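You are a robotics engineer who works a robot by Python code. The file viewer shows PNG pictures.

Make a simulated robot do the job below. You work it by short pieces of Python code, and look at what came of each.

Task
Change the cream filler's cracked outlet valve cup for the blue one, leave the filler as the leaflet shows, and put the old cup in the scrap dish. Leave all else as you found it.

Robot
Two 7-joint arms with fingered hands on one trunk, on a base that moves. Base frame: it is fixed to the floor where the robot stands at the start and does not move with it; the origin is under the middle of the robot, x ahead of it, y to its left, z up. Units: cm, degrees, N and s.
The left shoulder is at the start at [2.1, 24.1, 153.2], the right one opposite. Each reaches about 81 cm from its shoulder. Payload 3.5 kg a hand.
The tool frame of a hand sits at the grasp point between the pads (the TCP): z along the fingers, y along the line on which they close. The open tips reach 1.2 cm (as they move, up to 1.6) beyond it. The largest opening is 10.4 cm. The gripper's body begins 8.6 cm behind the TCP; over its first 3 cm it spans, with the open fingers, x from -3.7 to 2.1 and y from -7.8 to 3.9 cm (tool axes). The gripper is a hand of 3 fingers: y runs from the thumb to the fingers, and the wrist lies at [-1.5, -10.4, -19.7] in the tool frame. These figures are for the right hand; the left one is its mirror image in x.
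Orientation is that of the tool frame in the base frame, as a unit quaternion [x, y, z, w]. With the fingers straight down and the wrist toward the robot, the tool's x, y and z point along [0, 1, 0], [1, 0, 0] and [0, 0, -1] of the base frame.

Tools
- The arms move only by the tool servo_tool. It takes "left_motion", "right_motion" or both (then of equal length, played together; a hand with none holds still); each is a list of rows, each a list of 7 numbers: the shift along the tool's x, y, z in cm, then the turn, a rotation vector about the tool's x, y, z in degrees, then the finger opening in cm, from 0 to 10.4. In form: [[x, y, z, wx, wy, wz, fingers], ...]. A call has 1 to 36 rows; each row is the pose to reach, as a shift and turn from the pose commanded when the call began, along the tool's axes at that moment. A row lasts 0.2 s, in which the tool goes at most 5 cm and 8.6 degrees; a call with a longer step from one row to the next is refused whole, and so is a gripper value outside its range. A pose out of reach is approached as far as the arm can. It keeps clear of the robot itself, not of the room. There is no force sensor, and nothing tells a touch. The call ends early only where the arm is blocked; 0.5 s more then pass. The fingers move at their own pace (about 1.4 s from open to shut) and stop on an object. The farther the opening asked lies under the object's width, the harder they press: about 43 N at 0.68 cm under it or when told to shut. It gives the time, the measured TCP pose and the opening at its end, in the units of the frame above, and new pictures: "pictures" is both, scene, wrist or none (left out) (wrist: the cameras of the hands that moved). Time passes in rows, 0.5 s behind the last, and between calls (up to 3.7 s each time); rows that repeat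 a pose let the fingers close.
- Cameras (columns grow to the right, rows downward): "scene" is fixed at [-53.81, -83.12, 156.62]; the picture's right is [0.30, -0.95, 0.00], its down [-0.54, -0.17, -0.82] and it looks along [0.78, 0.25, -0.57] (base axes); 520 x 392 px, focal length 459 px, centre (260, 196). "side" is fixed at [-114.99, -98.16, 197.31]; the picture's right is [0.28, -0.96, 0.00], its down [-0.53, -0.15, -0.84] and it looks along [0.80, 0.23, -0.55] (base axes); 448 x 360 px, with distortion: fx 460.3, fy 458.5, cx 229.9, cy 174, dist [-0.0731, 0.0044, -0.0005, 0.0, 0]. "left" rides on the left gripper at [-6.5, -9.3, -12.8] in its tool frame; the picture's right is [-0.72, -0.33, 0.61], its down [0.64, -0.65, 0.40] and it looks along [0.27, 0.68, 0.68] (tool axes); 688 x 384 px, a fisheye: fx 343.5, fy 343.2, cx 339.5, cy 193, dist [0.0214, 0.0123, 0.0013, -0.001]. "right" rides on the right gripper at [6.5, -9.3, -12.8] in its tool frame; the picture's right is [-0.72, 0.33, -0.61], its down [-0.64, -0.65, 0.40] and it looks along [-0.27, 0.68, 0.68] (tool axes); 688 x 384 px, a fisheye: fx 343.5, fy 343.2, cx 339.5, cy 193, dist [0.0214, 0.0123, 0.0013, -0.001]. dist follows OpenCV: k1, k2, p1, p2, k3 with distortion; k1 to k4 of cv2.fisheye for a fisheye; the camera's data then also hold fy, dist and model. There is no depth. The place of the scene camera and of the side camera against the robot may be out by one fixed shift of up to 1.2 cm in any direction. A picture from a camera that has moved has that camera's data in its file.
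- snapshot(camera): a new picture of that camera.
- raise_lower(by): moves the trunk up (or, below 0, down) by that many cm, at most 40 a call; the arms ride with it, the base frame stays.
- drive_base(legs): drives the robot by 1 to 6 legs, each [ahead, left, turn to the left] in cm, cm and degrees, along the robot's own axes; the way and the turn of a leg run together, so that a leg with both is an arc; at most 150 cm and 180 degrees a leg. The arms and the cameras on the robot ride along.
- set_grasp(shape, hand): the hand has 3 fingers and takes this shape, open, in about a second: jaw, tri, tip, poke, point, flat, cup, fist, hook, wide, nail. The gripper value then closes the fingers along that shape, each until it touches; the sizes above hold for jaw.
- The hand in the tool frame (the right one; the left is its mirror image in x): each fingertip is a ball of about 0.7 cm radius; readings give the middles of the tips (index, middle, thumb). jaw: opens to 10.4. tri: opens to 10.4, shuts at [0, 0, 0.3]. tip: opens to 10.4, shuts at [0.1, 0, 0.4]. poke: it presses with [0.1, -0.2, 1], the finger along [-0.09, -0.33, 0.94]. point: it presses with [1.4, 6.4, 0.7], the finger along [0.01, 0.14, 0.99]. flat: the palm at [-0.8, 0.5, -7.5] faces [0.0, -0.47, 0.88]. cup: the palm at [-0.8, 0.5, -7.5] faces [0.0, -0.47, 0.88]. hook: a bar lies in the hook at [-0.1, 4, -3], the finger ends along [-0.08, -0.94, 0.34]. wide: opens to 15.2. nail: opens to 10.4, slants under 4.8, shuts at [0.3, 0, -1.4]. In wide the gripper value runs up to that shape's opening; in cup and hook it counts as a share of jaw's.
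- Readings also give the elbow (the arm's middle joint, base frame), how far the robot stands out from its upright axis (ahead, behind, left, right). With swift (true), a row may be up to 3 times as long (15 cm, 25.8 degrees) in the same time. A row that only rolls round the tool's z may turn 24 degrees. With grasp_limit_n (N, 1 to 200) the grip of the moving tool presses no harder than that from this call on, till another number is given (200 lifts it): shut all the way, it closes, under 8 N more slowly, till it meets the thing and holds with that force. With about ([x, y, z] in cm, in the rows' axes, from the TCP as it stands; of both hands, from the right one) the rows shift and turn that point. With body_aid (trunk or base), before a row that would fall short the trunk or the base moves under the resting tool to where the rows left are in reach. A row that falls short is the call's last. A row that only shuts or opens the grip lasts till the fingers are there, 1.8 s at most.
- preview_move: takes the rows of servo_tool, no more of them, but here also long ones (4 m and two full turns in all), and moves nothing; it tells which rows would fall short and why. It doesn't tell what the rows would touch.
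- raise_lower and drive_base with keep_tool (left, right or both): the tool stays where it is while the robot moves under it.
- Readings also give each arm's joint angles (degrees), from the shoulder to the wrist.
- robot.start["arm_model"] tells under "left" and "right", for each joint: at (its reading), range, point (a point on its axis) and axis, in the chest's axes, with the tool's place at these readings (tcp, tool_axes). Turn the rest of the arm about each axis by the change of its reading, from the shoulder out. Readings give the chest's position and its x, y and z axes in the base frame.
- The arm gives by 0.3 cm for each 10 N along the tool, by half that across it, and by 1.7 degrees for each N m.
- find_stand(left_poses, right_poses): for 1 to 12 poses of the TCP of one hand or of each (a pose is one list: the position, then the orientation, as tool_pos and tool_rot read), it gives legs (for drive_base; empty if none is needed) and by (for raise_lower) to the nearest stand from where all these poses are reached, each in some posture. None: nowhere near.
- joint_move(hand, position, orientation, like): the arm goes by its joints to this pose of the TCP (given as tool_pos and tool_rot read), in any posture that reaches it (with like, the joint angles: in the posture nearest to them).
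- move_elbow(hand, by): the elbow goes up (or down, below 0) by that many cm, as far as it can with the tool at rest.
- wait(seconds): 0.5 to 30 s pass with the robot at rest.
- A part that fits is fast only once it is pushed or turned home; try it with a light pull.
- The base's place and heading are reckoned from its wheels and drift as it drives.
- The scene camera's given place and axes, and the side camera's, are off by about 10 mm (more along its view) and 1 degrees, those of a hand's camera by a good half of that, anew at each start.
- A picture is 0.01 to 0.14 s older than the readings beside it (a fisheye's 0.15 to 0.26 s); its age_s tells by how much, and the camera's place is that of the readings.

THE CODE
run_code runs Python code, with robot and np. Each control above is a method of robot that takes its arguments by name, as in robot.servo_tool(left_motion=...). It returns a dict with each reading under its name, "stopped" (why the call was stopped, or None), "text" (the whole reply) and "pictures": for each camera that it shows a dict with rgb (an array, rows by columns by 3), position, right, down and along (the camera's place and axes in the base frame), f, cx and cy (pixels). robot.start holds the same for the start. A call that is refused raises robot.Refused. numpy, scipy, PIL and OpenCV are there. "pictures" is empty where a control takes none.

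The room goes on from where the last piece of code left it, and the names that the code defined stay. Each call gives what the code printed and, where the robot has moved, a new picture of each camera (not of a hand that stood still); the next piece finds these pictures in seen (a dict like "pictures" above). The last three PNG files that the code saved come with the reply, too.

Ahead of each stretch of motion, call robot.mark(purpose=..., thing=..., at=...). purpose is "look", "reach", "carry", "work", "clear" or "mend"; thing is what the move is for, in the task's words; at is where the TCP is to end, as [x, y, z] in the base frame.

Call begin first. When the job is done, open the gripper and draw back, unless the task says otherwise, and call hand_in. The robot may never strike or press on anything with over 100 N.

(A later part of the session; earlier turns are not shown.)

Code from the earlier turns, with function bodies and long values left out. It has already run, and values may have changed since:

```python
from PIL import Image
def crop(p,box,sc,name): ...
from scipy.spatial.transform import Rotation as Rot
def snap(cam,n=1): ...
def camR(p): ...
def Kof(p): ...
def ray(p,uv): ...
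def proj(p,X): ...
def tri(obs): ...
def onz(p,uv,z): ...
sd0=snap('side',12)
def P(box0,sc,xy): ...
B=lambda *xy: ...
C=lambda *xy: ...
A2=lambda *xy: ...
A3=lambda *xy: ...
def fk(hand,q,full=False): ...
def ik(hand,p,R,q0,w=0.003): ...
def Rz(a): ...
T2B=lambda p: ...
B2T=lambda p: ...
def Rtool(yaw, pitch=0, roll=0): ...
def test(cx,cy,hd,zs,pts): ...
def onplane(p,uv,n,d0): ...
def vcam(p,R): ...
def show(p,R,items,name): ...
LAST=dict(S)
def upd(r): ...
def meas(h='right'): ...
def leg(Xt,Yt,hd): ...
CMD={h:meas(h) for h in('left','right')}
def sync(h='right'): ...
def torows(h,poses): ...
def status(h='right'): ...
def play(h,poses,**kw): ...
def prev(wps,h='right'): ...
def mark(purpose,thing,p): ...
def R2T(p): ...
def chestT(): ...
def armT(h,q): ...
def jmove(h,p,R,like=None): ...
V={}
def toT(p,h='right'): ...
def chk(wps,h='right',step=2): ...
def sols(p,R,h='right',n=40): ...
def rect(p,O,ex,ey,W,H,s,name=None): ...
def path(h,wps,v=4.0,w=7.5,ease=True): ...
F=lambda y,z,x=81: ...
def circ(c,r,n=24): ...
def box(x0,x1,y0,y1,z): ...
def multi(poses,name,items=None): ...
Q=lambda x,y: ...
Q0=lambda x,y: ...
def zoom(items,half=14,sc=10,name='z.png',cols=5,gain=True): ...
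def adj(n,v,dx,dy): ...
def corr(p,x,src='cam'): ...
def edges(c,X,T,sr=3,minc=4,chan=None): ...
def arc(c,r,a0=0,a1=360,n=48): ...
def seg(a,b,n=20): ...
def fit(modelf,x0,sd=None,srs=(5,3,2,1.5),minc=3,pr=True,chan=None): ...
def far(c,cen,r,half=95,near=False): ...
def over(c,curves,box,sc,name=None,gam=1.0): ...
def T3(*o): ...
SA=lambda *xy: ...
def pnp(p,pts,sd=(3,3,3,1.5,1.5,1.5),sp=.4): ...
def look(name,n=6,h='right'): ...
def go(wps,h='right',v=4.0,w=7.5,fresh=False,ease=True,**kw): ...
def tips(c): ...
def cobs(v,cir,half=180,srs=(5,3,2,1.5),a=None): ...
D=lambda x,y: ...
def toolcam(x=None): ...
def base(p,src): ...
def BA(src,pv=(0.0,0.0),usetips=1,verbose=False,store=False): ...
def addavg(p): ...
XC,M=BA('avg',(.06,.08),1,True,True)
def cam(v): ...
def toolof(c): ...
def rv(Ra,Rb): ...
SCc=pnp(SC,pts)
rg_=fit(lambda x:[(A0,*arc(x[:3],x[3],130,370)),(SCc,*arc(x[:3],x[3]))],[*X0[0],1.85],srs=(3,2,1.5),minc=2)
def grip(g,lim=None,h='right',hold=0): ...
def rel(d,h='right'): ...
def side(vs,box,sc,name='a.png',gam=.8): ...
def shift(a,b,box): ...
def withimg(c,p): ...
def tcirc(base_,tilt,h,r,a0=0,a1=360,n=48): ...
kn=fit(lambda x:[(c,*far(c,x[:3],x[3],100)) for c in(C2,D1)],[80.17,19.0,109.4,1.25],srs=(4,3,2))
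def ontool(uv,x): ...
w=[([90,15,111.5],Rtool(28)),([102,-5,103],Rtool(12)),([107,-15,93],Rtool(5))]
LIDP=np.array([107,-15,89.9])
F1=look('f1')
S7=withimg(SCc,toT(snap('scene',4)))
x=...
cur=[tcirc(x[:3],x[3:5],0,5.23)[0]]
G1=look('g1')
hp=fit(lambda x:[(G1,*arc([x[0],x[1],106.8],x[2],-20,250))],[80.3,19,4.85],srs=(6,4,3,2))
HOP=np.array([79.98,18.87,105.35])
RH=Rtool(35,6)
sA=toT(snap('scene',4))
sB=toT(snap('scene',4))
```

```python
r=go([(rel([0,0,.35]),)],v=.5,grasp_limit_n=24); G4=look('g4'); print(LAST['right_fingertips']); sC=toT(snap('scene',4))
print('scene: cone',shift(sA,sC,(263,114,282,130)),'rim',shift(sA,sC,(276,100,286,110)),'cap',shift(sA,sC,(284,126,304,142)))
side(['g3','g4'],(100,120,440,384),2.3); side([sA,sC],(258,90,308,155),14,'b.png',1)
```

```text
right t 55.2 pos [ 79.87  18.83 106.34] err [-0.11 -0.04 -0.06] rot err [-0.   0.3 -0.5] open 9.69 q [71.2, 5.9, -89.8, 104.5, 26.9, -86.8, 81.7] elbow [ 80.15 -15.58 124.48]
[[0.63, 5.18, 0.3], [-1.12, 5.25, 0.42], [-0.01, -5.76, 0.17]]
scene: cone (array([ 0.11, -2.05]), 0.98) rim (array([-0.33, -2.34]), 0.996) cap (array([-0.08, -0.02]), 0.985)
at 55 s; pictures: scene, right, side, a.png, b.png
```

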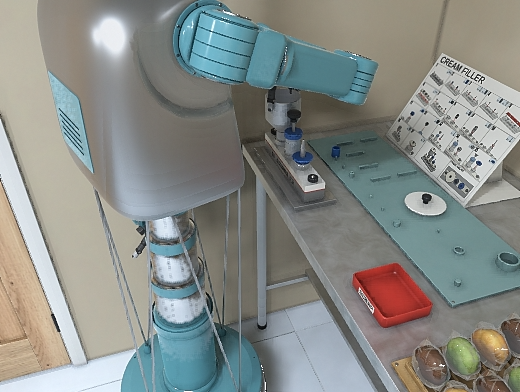

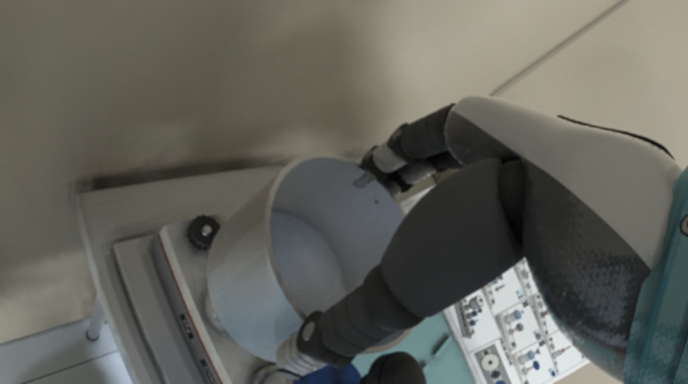

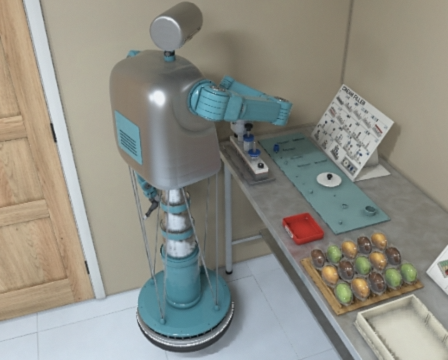

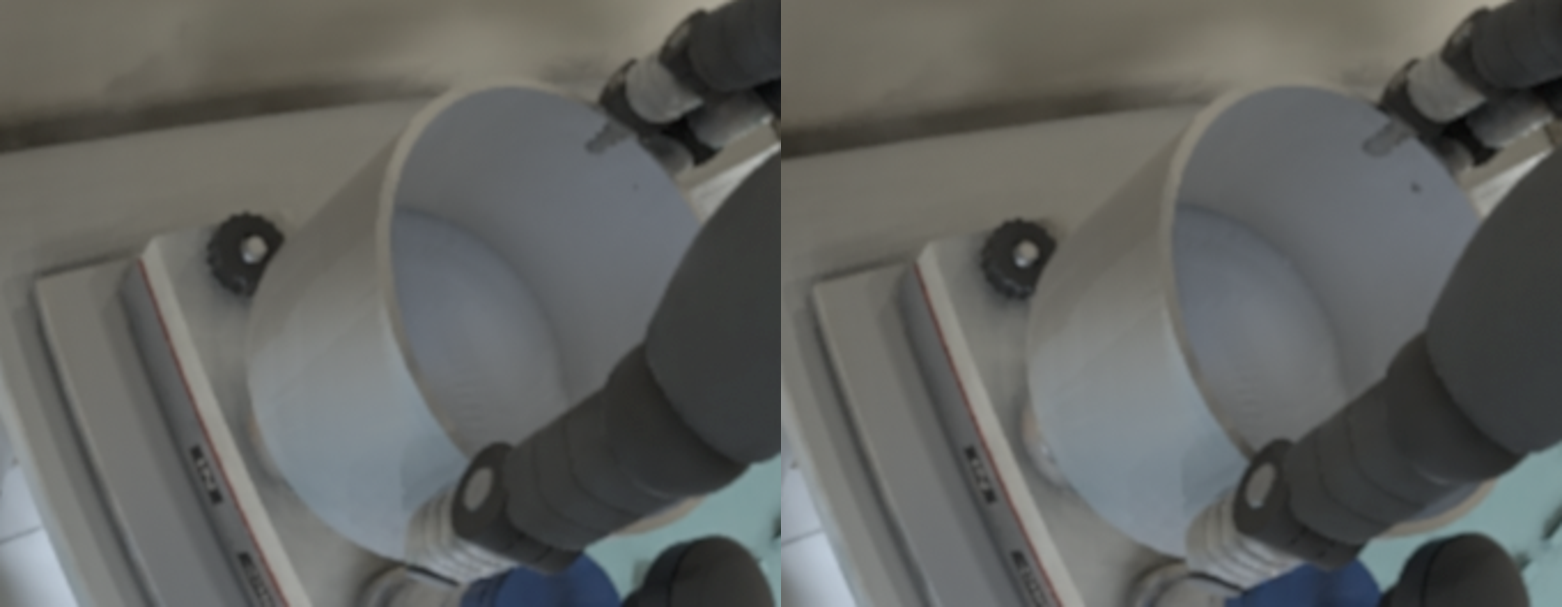

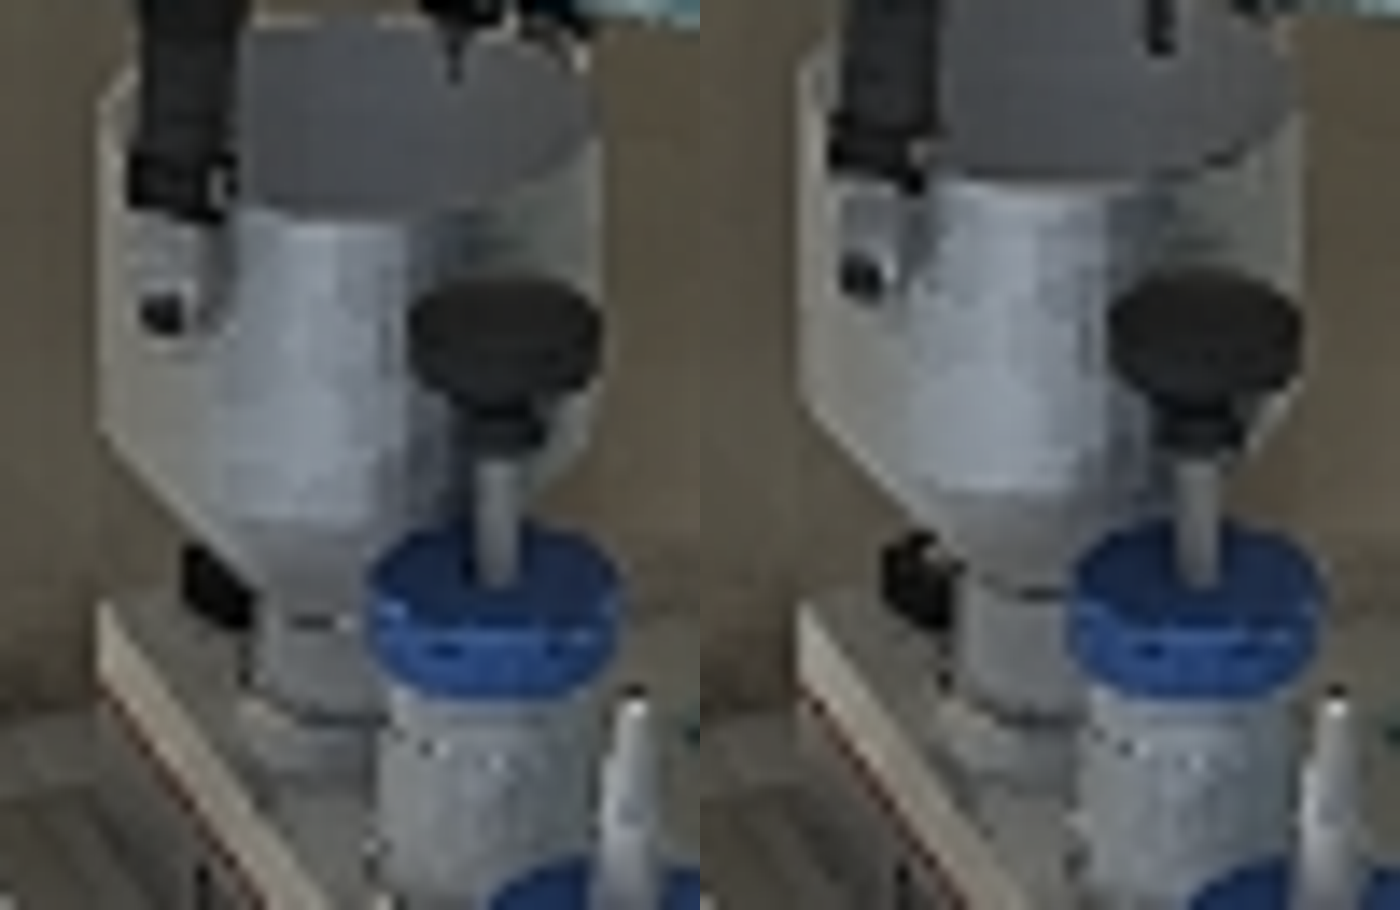

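```python
r=go([(rel([0,0,2.6]),)],v=1.2); G5=look('g5'); print(LAST['right_fingertips']); sD=toT(snap('scene',6))
side(['g4','g5'],(100,120,440,384),2.3); SD=withimg(SCc,sD)
over(SD,[arc([80.2,19,z],r)[0] for z,r in((106.8+3.3,5.0),(100.2+3.3,5.0),(92.7+3.3,1.6),(93.7,2.1))],(258,80,308,155),14,'b.png')
```

```text
right t 56.6 pos [ 79.89  19.02 109.08] err [-0.09  0.15  0.08] rot err [ 0.1  0.1 -0.4] open 9.69 q [73.2, 5.7, -87.0, 106.3, 29.5, -89.7, 80.6] elbow [ 81.05 -15.22 125.48]
[[0.63, 5.18, 0.3], [-1.12, 5.25, 0.42], [-0.01, -5.76, 0.17]]
at 57 s; pictures: scene, right, side, a.png, b.png
```

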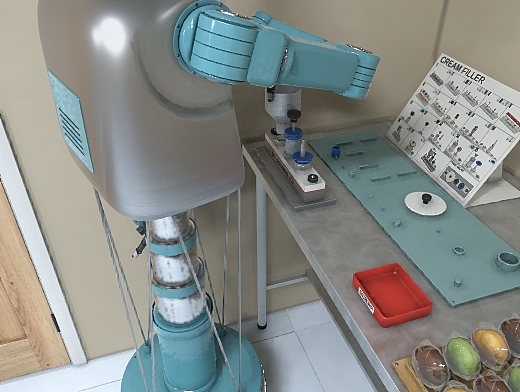

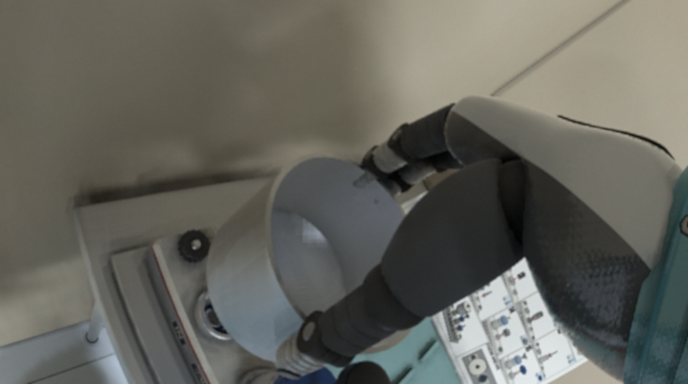

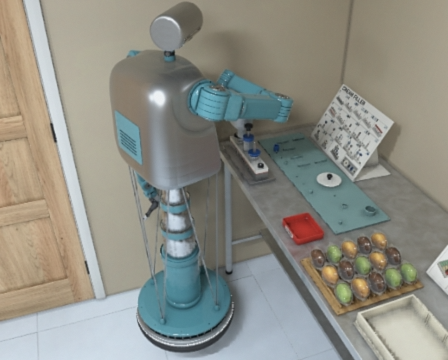

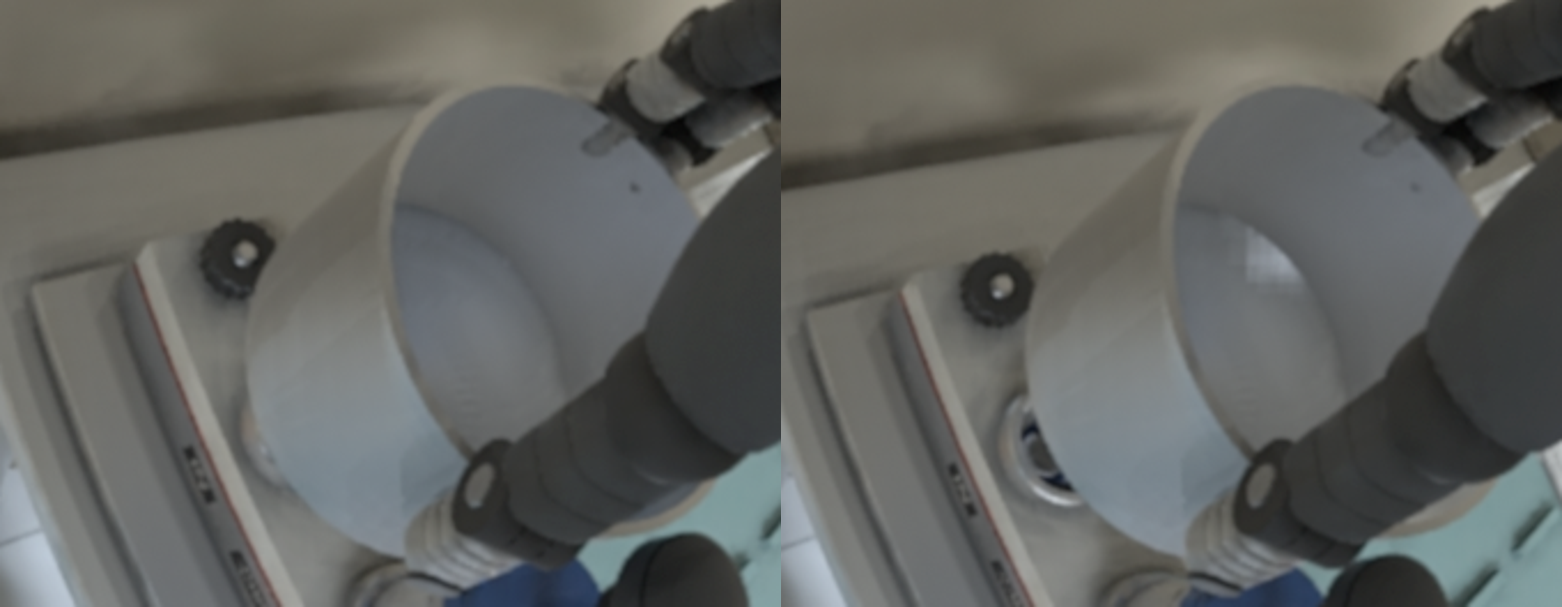

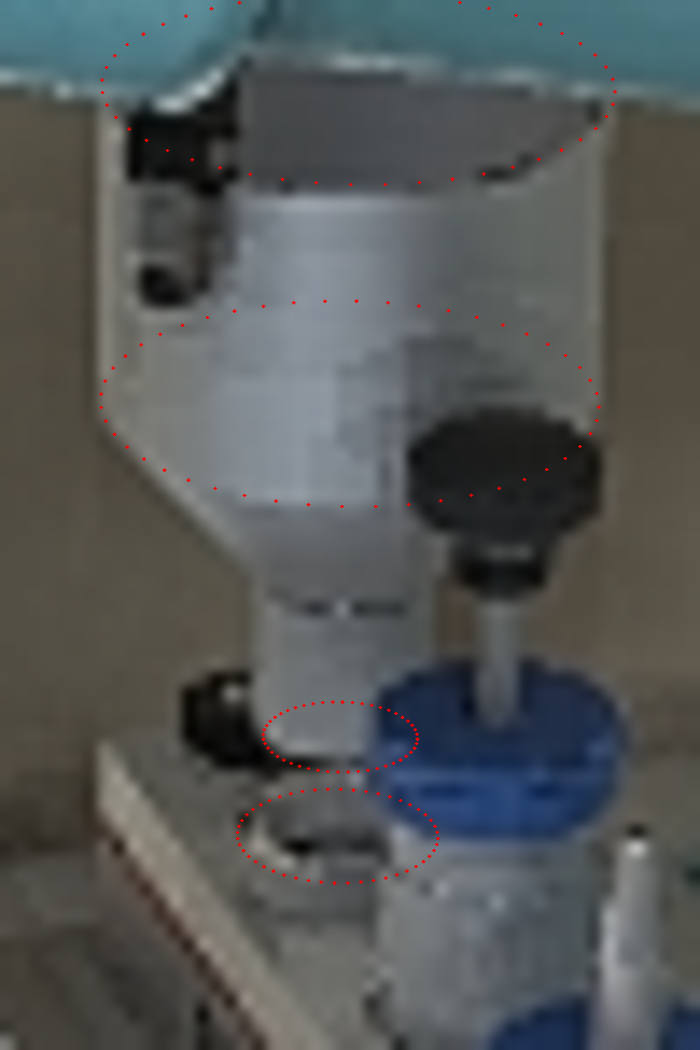

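```python
RH2=Rtool(-5,6)
w=[([91,17,109.5],Rtool(30,6)),([104,-12,109],Rtool(10,6)),([110.6,-39.6,104.5],RH2)]
r=go(w,v=3.6); H1=look('h1'); SE=withimg(SCc,toT(snap('scene',8)))
print(LAST['right_fingertips'])
sk=fit(lambda x:[(G5,*far(G5,[x[0],x[1],93.7],x[2],75,True))],[80.2,19,2.2],srs=(3,2),sd=[1,1,.1])
im1=over(G5,[arc([sk[0],sk[1],93.7],sk[2])[0]],(170,260,280,370),6,None,.7); im2=over(H1,[arc(rg_[:3],rg_[3])[0],arc(rg_[:3],2.25)[0]],(170,260,280,370),6,None,.7)
Image.fromarray(np.hstack([im1,im2])).save('a.png')
over(SE,[arc(rg_[:3],rg_[3])[0],arc([rg_[0],rg_[1],91.7],1.78)[0]],(480,215,520,280),16,'b.png')
print('hopper in hand',shift(V['g5'],V['h1'],(262,165,300,330)),shift(V['g3'],V['g5'],(262,165,300,330)))
```

```text
right t 61.7 pos [110.33 -39.5  104.52] err [-0.27  0.1   0.02] rot err [ 0.  -0.2 -0.3] open 9.69 q [65.1, 74.1, -78.6, 79.3, 54.1, -39.0, 47.2] elbow [ 72.24 -47.91 130.45]
[[0.63, 5.18, 0.3], [-1.12, 5.25, 0.42], [-0.01, -5.76, 0.17]]
  fit [80.482 19.041  2.464] n 31 of 36 med px 0.18
hopper in hand None (array([0.16, 0.42]), 0.96)
at 62 s; pictures: scene, right, side, a.png, b.png
```

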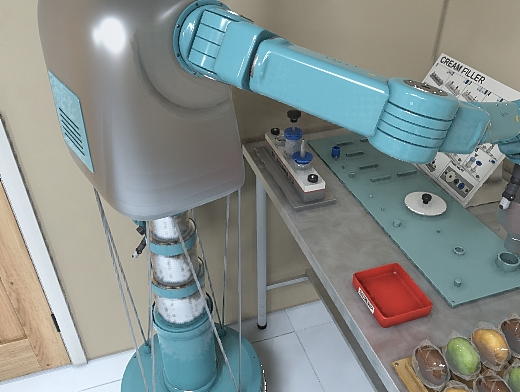

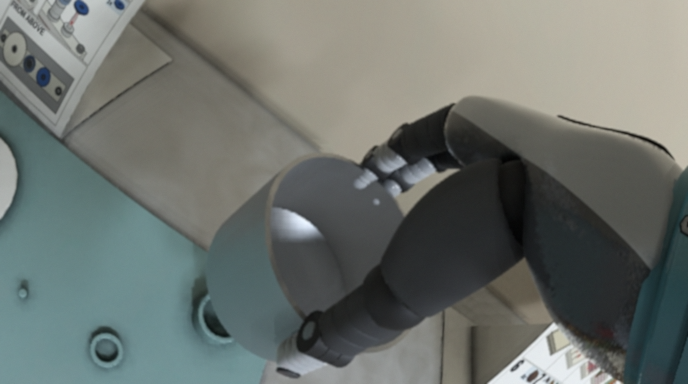

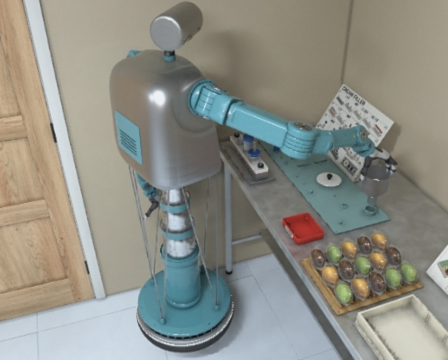

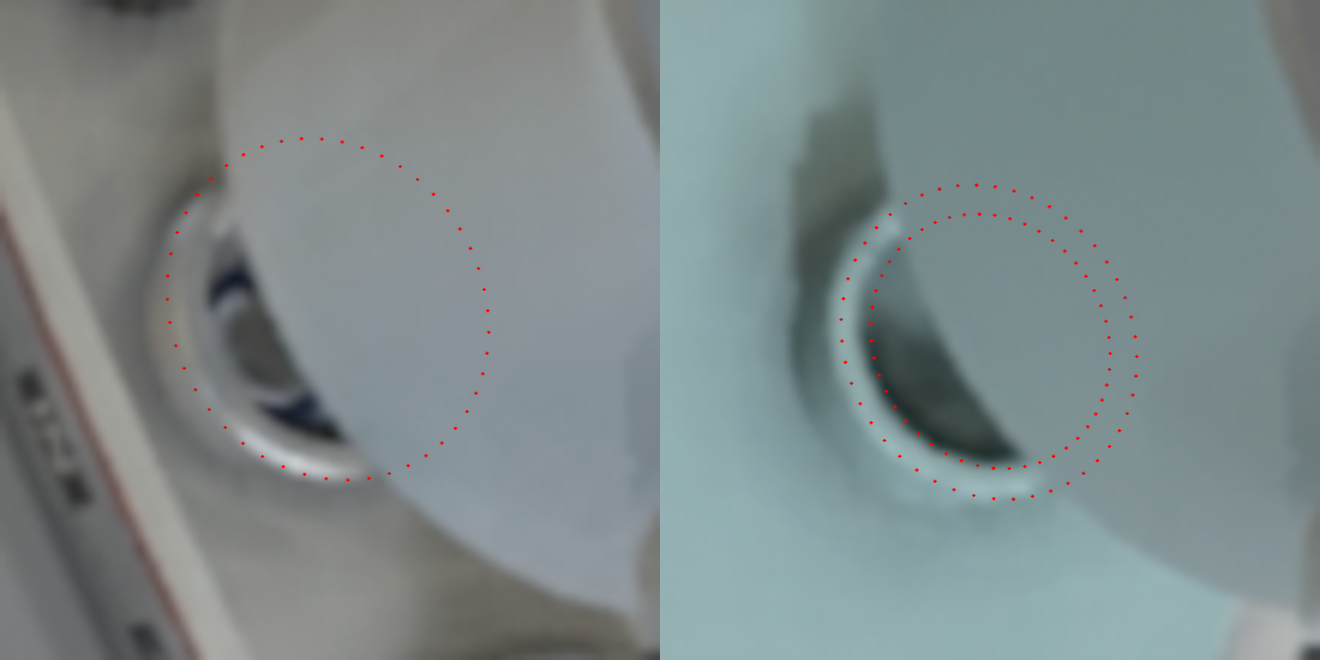

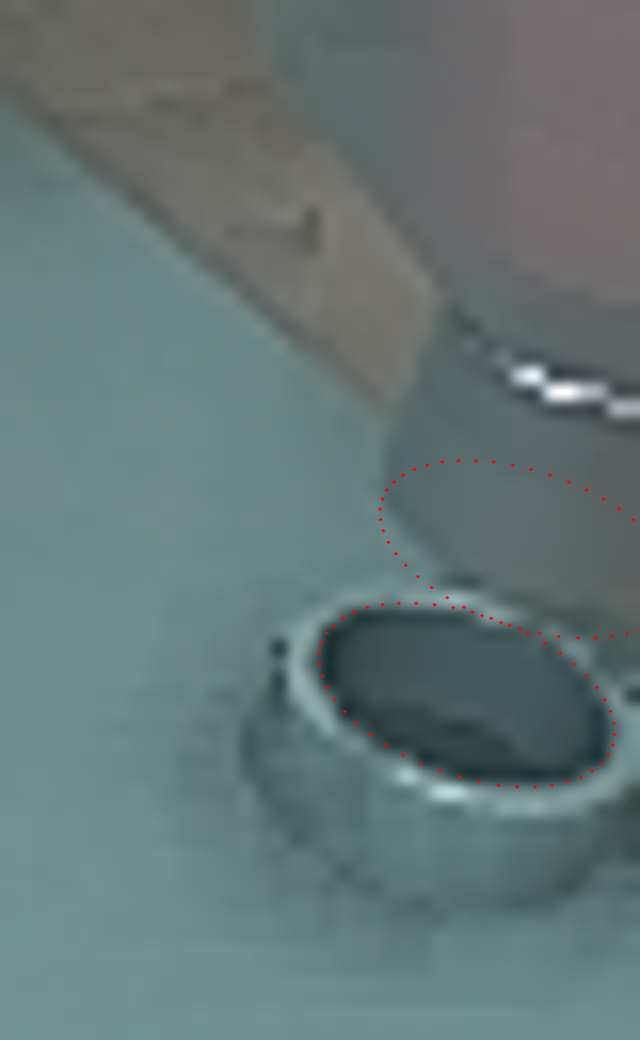

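```python
def hopmodel(c,x,ri=4.8,ro=5.03,hl=-6.6):
    d=c['position']-x[:3]; a=np.degrees(np.arctan2(d[1],d[0]))
    return [(c,*tcirc(x[:3],x[3:5],0,ri,a-160,a+5,44)),(c,*tcirc(x[:3],x[3:5],hl,ro,a-60,a+45,30))]
for v in('g1','g3','g5','h1'):
    c=cam(v); t,R=toolof(c); x0=np.array([80.2,19,106.8]) if v=='g1' else t+R@(V['g3']['avg'][1].T@(np.array([80.2,19,106.8])-V['g3']['avg'][0]))
    x=fit(lambda x:hopmodel(c,x),[*x0,0,0],srs=(3,2,1.5),sd=[1,1,1,5,5],minc=2); ax=Rot.from_rotvec(np.radians([*x[3:5],0])).apply([0,0,1])
    nk=x[:3]-13.9*ax; print(v,'neck',nk.round(2),'in tool',(R.T@(nk-t)).round(2))
    V[v]['hop']=x
Image.fromarray(np.hstack([over(cam(v),[m[1] for m in hopmodel(cam(v),V[v]['hop'])],(190,140,420,384),3.2,None,.7) for v in('g3','h1')])).save('a.png')
rr=fit(lambda x:[(H1,*far(H1,[x[0],x[1],89.1],1.83,65,True)),(H1,*far(H1,[x[0],x[1],89.1],2.25,65,True))],rg_[:2],srs=(2,1.5))
```

```text
fit [ 80.395  19.022 106.587   0.124   0.114] n 73 of 74 med px 0.11
g1 neck [80.37 19.05 92.69] in tool [-0.03 -1.33 17.86]
  fit [ 79.949  18.84  106.847   0.93   -1.126] n 71 of 74 med px 0.11
g3 neck [80.22 19.07 92.95] in tool [-0.12 -1.04 12.75]
  fit [ 79.895  18.733 110.286   2.462  -1.566] n 70 of 74 med px 0.12
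g5 neck [80.27 19.33 96.4 ] in tool [ 0.09 -0.9  12.76]
  fit [110.253 -39.599 105.607   1.     -2.868] n 62 of 74 med px 0.17
h1 neck [110.95 -39.36  91.73] in tool [ 0.13 -0.89 12.8 ]
  fit [110.427 -39.765] n 72 of 72 med px 0.15
at 62 s; pictures: a.png
```

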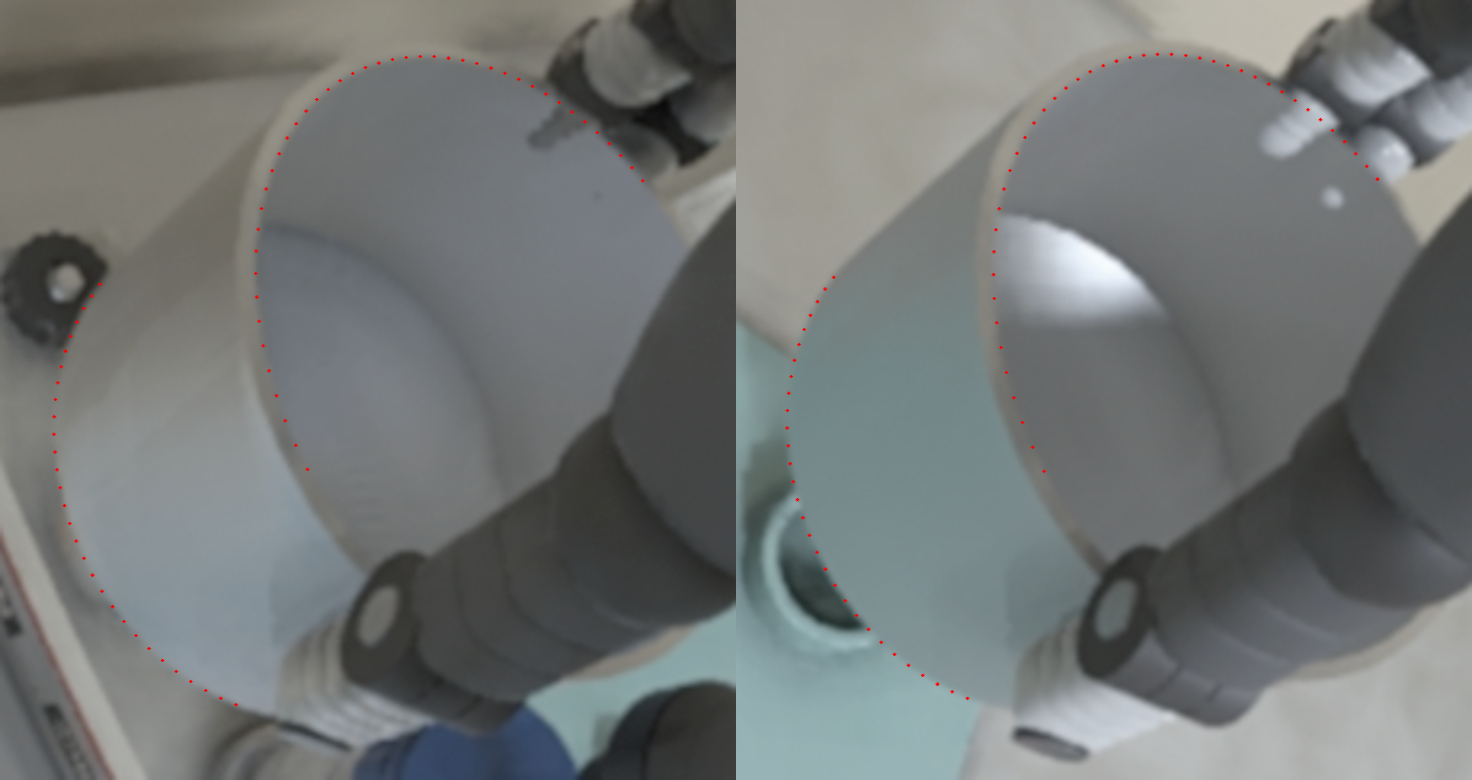

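```python
SDc=toT(sd0); SB=lambda *xy:P((200,70),5,xy)
ptsS=[(SB(304,473),M['stud']),(SB(383,376),M['cup']),(SB(242,277),M['pknob']),(SB(209,203),kn[:3]),(SB(272,410),M['flange']),(SB(242,332),M['cap']),(SB(851,692),rg_[:3]),(SB(729,463),M['topknob']),(SB(630,260),M['blue11']),(SB(670,297),M['knob12']),(SB(553,603),M['bigpeg'])]
SDc=pnp(SDc,ptsS); SF=withimg(SDc,snap('side',8))
x=V['h1']['hop']
def hopcur(x): return [tcirc(x[:3],x[3:5],h,r)[0] for h,r in((-6.6,5.03),(-11,1.75),(-13.9,1.75))]
def enh(c,box):
    q=dict(c); a=c['rgb'][box[1]:box[3],box[0]:box[2]]; lo,hi=np.percentile(a,[1,97]); q['rgb']=np.clip((c['rgb']-lo)/(hi-lo)*255,0,255).astype(np.uint8); return q
b1_=(485,215,520,275); b2_=(350,165,395,225)
Image.fromarray(np.hstack([over(enh(SE,b1_),hopcur(x)+[arc(rg_[:3],1.83)[0]],b1_,15),over(enh(SF,b2_),hopcur(x)+[arc(rg_[:3],1.83)[0]],b2_,15)])).save('a.png')
x=V['g5']['hop']; b1_=(258,90,308,150)
over(enh(SD,b1_),hopcur(x),b1_,15,'b.png')
```

```text
pnp [ 1.26 -0.67 -1.23 -0.57  0.07  0.34] rms 0.19
at 62 s; pictures: a.png, b.png
```

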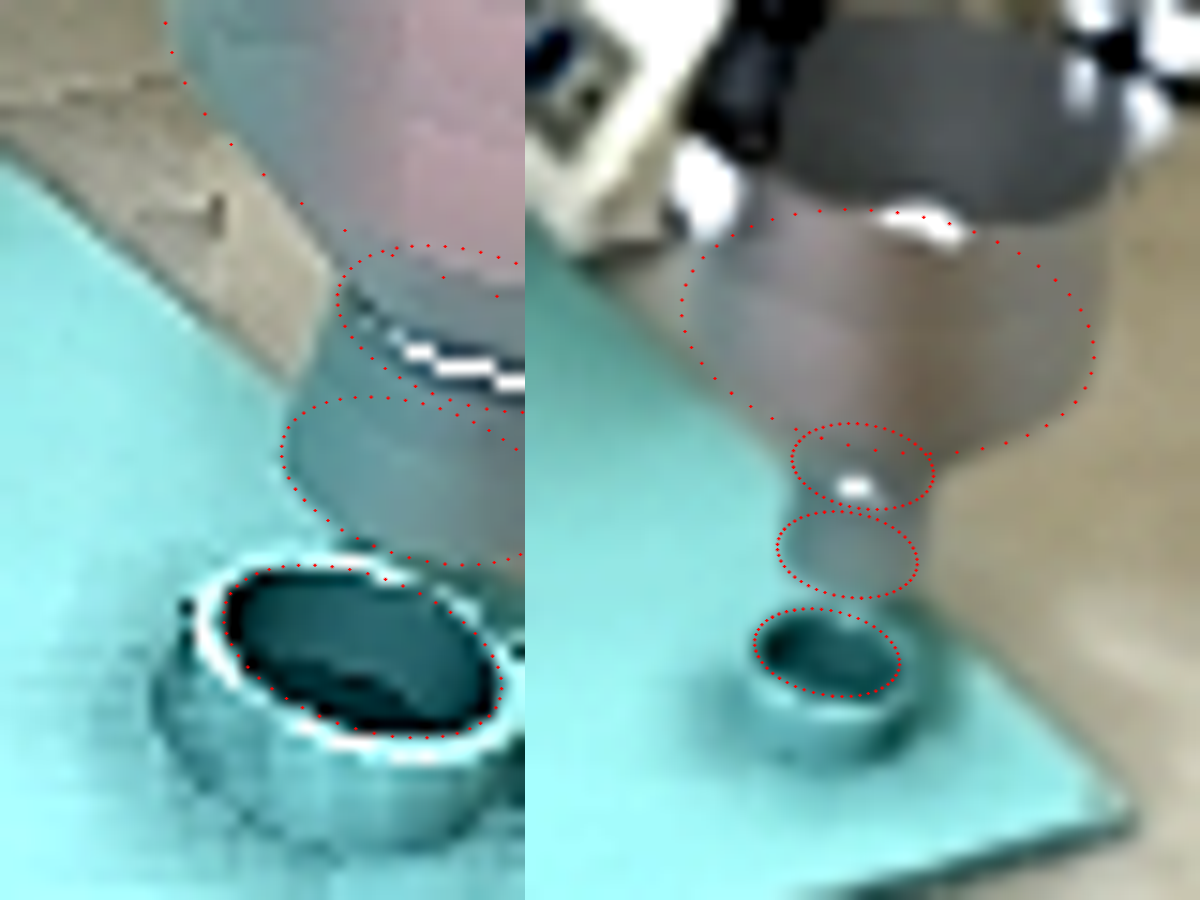

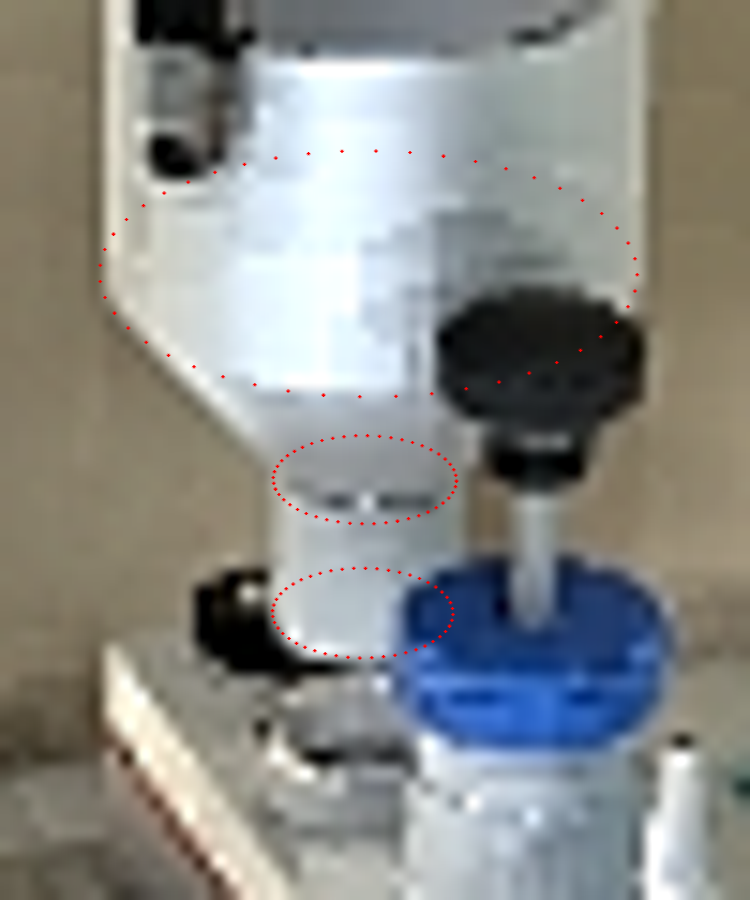

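```python
def rigid(frm,to,rotvec=(0,0,0),h='right'):
    Rr=Rot.from_rotvec(np.radians(rotvec)).as_matrix(); p,R=CMD[h]; return Rr@(p-np.array(frm))+np.array(to,float),Rr@R
def neck(x): return x[:3]-13.9*Rot.from_rotvec(np.radians([*x[3:5],0])).apply([0,0,1])
x=V['h1']['hop']; pR=rigid(neck(x),[110.44,-39.82,89.7],[-.85*x[3],-.85*x[4],0])
r=go([pR],v=1.2); H2=look('h2'); SE2=withimg(SCc,toT(snap('scene',8)))
x=fit(lambda x:hopmodel(H2,x),[110.44,-39.82,103.6,0,0],srs=(3,2,1.5),sd=[1,1,1,5,5],minc=2); V['h2']['hop']=x; print(neck(x))
b1_=(485,220,520,280)
Image.fromarray(np.hstack([over(enh(SE2,b1_),[],b1_,15),over(enh(SE2,b1_),hopcur(x)+[arc(rg_[:3],1.83)[0]],b1_,15)])).save('a.png')
over(H2,[arc([rr[0],rr[1],89.1],2.25)[0],proj_pts:=np.array([M['topknob'],M['topblue']])],(0,0,300,384),3,'b.png')
```

```text
right t 63.0 pos [110.46 -39.88 102.31] err [-0.17 -0.   -0.17] rot err [-0.2  0.2 -0.2] open 9.69 q [64.5, 71.3, -79.1, 74.5, 56.9, -39.4, 43.1] elbow [ 72.7  -46.99 129.77]
  fit [110.391 -39.727 103.77   -2.467   0.29 ] n 63 of 74 med px 0.16
[110.32039377 -40.32540557  89.88275165]
at 63 s; pictures: scene, right, side, a.png, b.png
```

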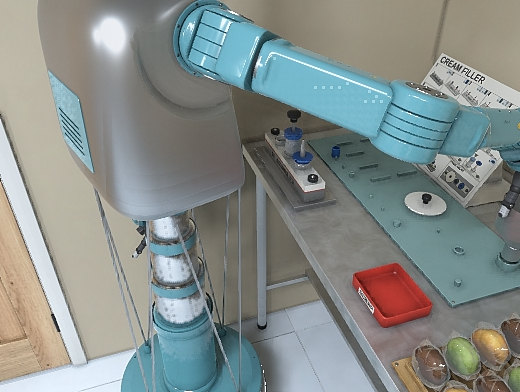

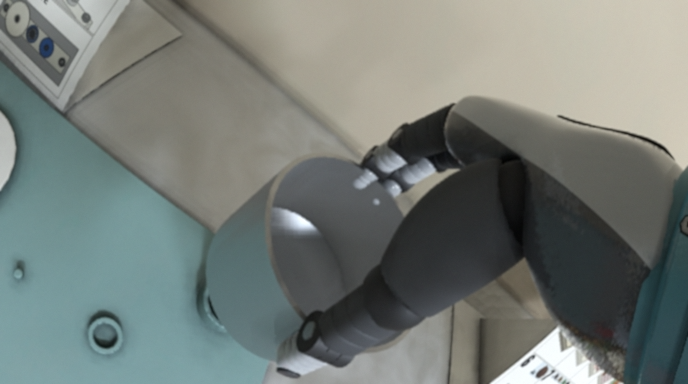

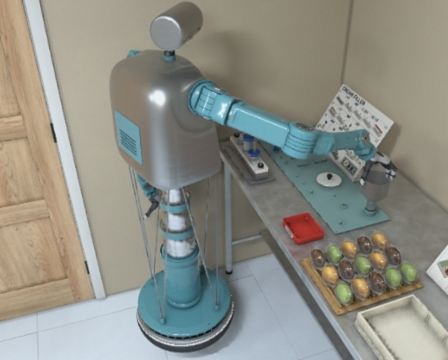

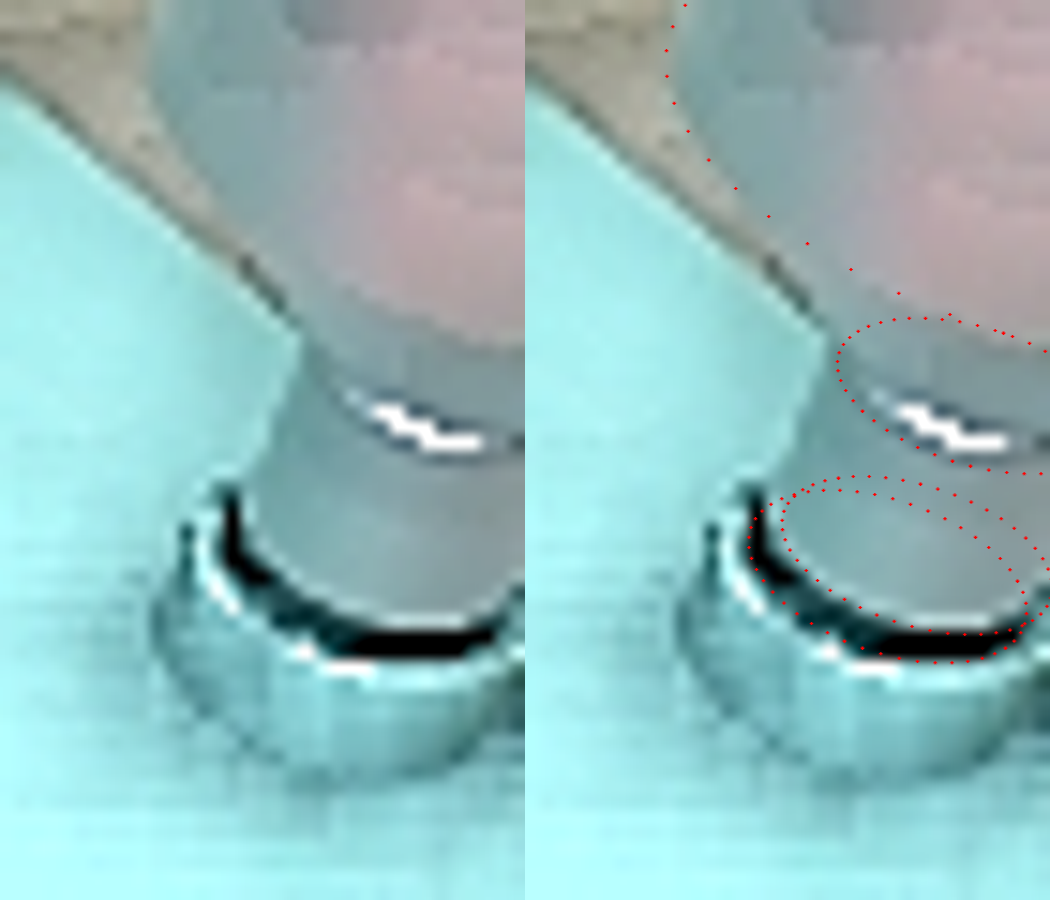

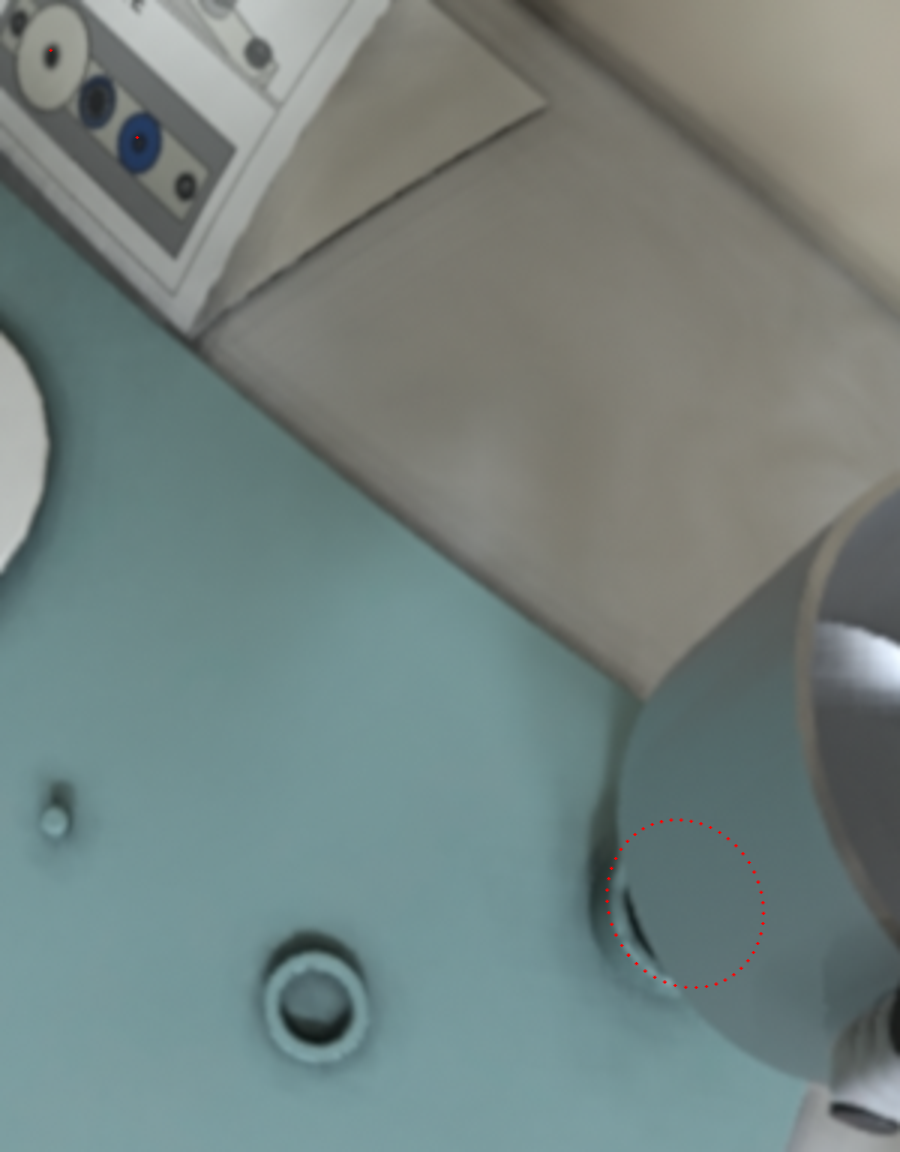

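```python
r=go([(rel([0,0,-1.1]),)],v=.5); H3=look('h3'); SE3=withimg(SCc,toT(snap('scene',8)))
Image.fromarray(np.hstack([over(enh(SE2,b1_),[],b1_,15),over(enh(SE3,b1_),[],b1_,15)])).save('a.png')
print(shift(V['h1'],V['h2'],(262,165,300,330)),shift(V['h2'],V['h3'],(262,165,300,330)),shift(SE2,SE3,(500,243,519,253)),LAST['right_fingertips'])
```

```text
right t 64.1 pos [110.52 -39.95 101.41] err [-0.12 -0.08  0.03] rot err [-0.1  0.  -0.3] open 9.69 q [63.3, 70.4, -79.3, 73.4, 56.0, -37.9, 43.9] elbow [ 73.38 -46.63 129.72]
(array([ 0.69, -0.72]), 0.956) (array([ 0.02, -0.21]), 0.991) (array([-3.65, -7.42]), 0.276) [[0.63, 5.18, 0.3], [-1.12, 5.25, 0.42], [-0.01, -5.76, 0.17]]
at 64 s; pictures: scene, right, side, a.png
```

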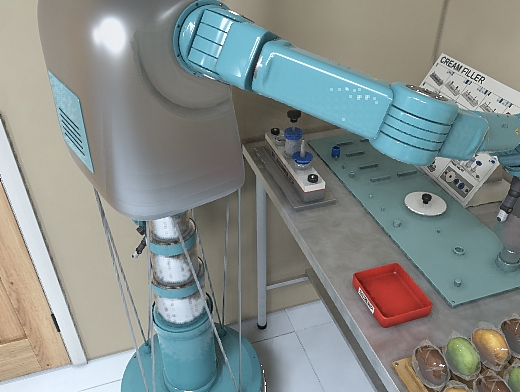

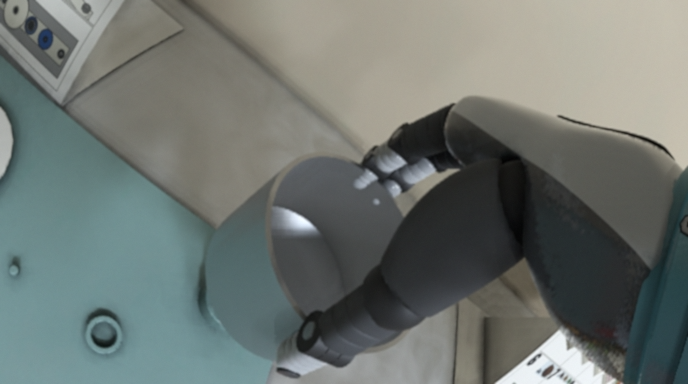

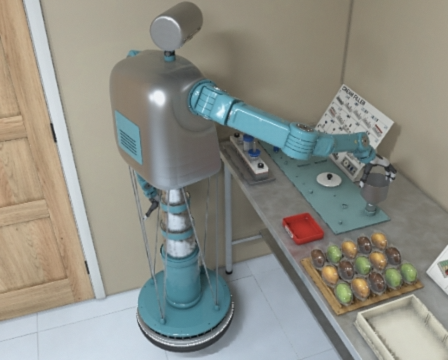

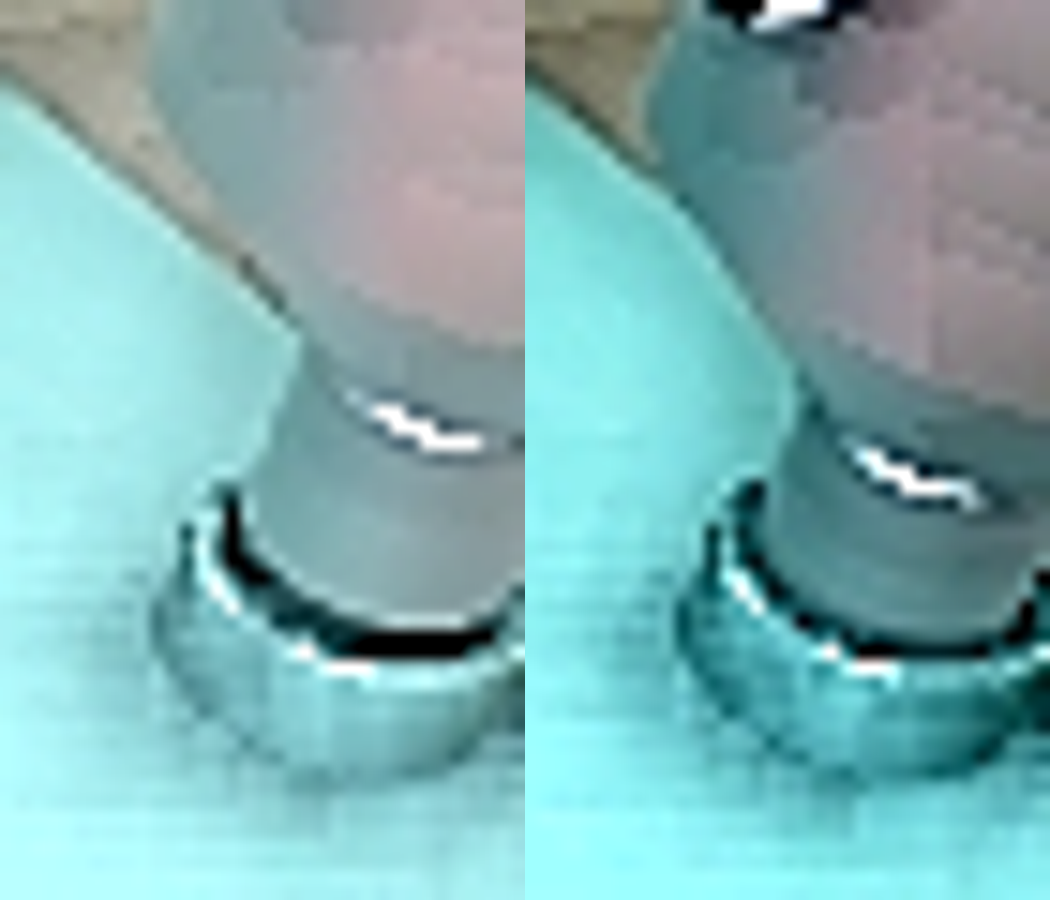

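```python
r=go([(rel([0,0,-1.6]),)],v=.7); H4=look('h4'); SE4=withimg(SCc,toT(snap('scene',8)))
Image.fromarray(np.hstack([over(enh(SE3,b1_),[],b1_,15),over(enh(SE4,b1_),[],b1_,15)])).save('a.png')
print(shift(V['h3'],V['h4'],(262,165,300,330)),LAST['right_fingertips'])
```

```text
right t 65.2 pos [110.52 -39.67  99.78] err [-0.11  0.2   0.  ] rot err [-0.1 -0.2 -0.2] open 9.69 q [61.6, 69.2, -79.5, 71.8, 54.8, -35.9, 45.3] elbow [ 73.22 -46.29 128.9 ]
(array([-0.06, -0.19]), 0.996) [[0.63, 5.18, 0.3], [-1.12, 5.25, 0.42], [-0.01, -5.76, 0.17]]
at 65 s; pictures: scene, right, side, a.png
```

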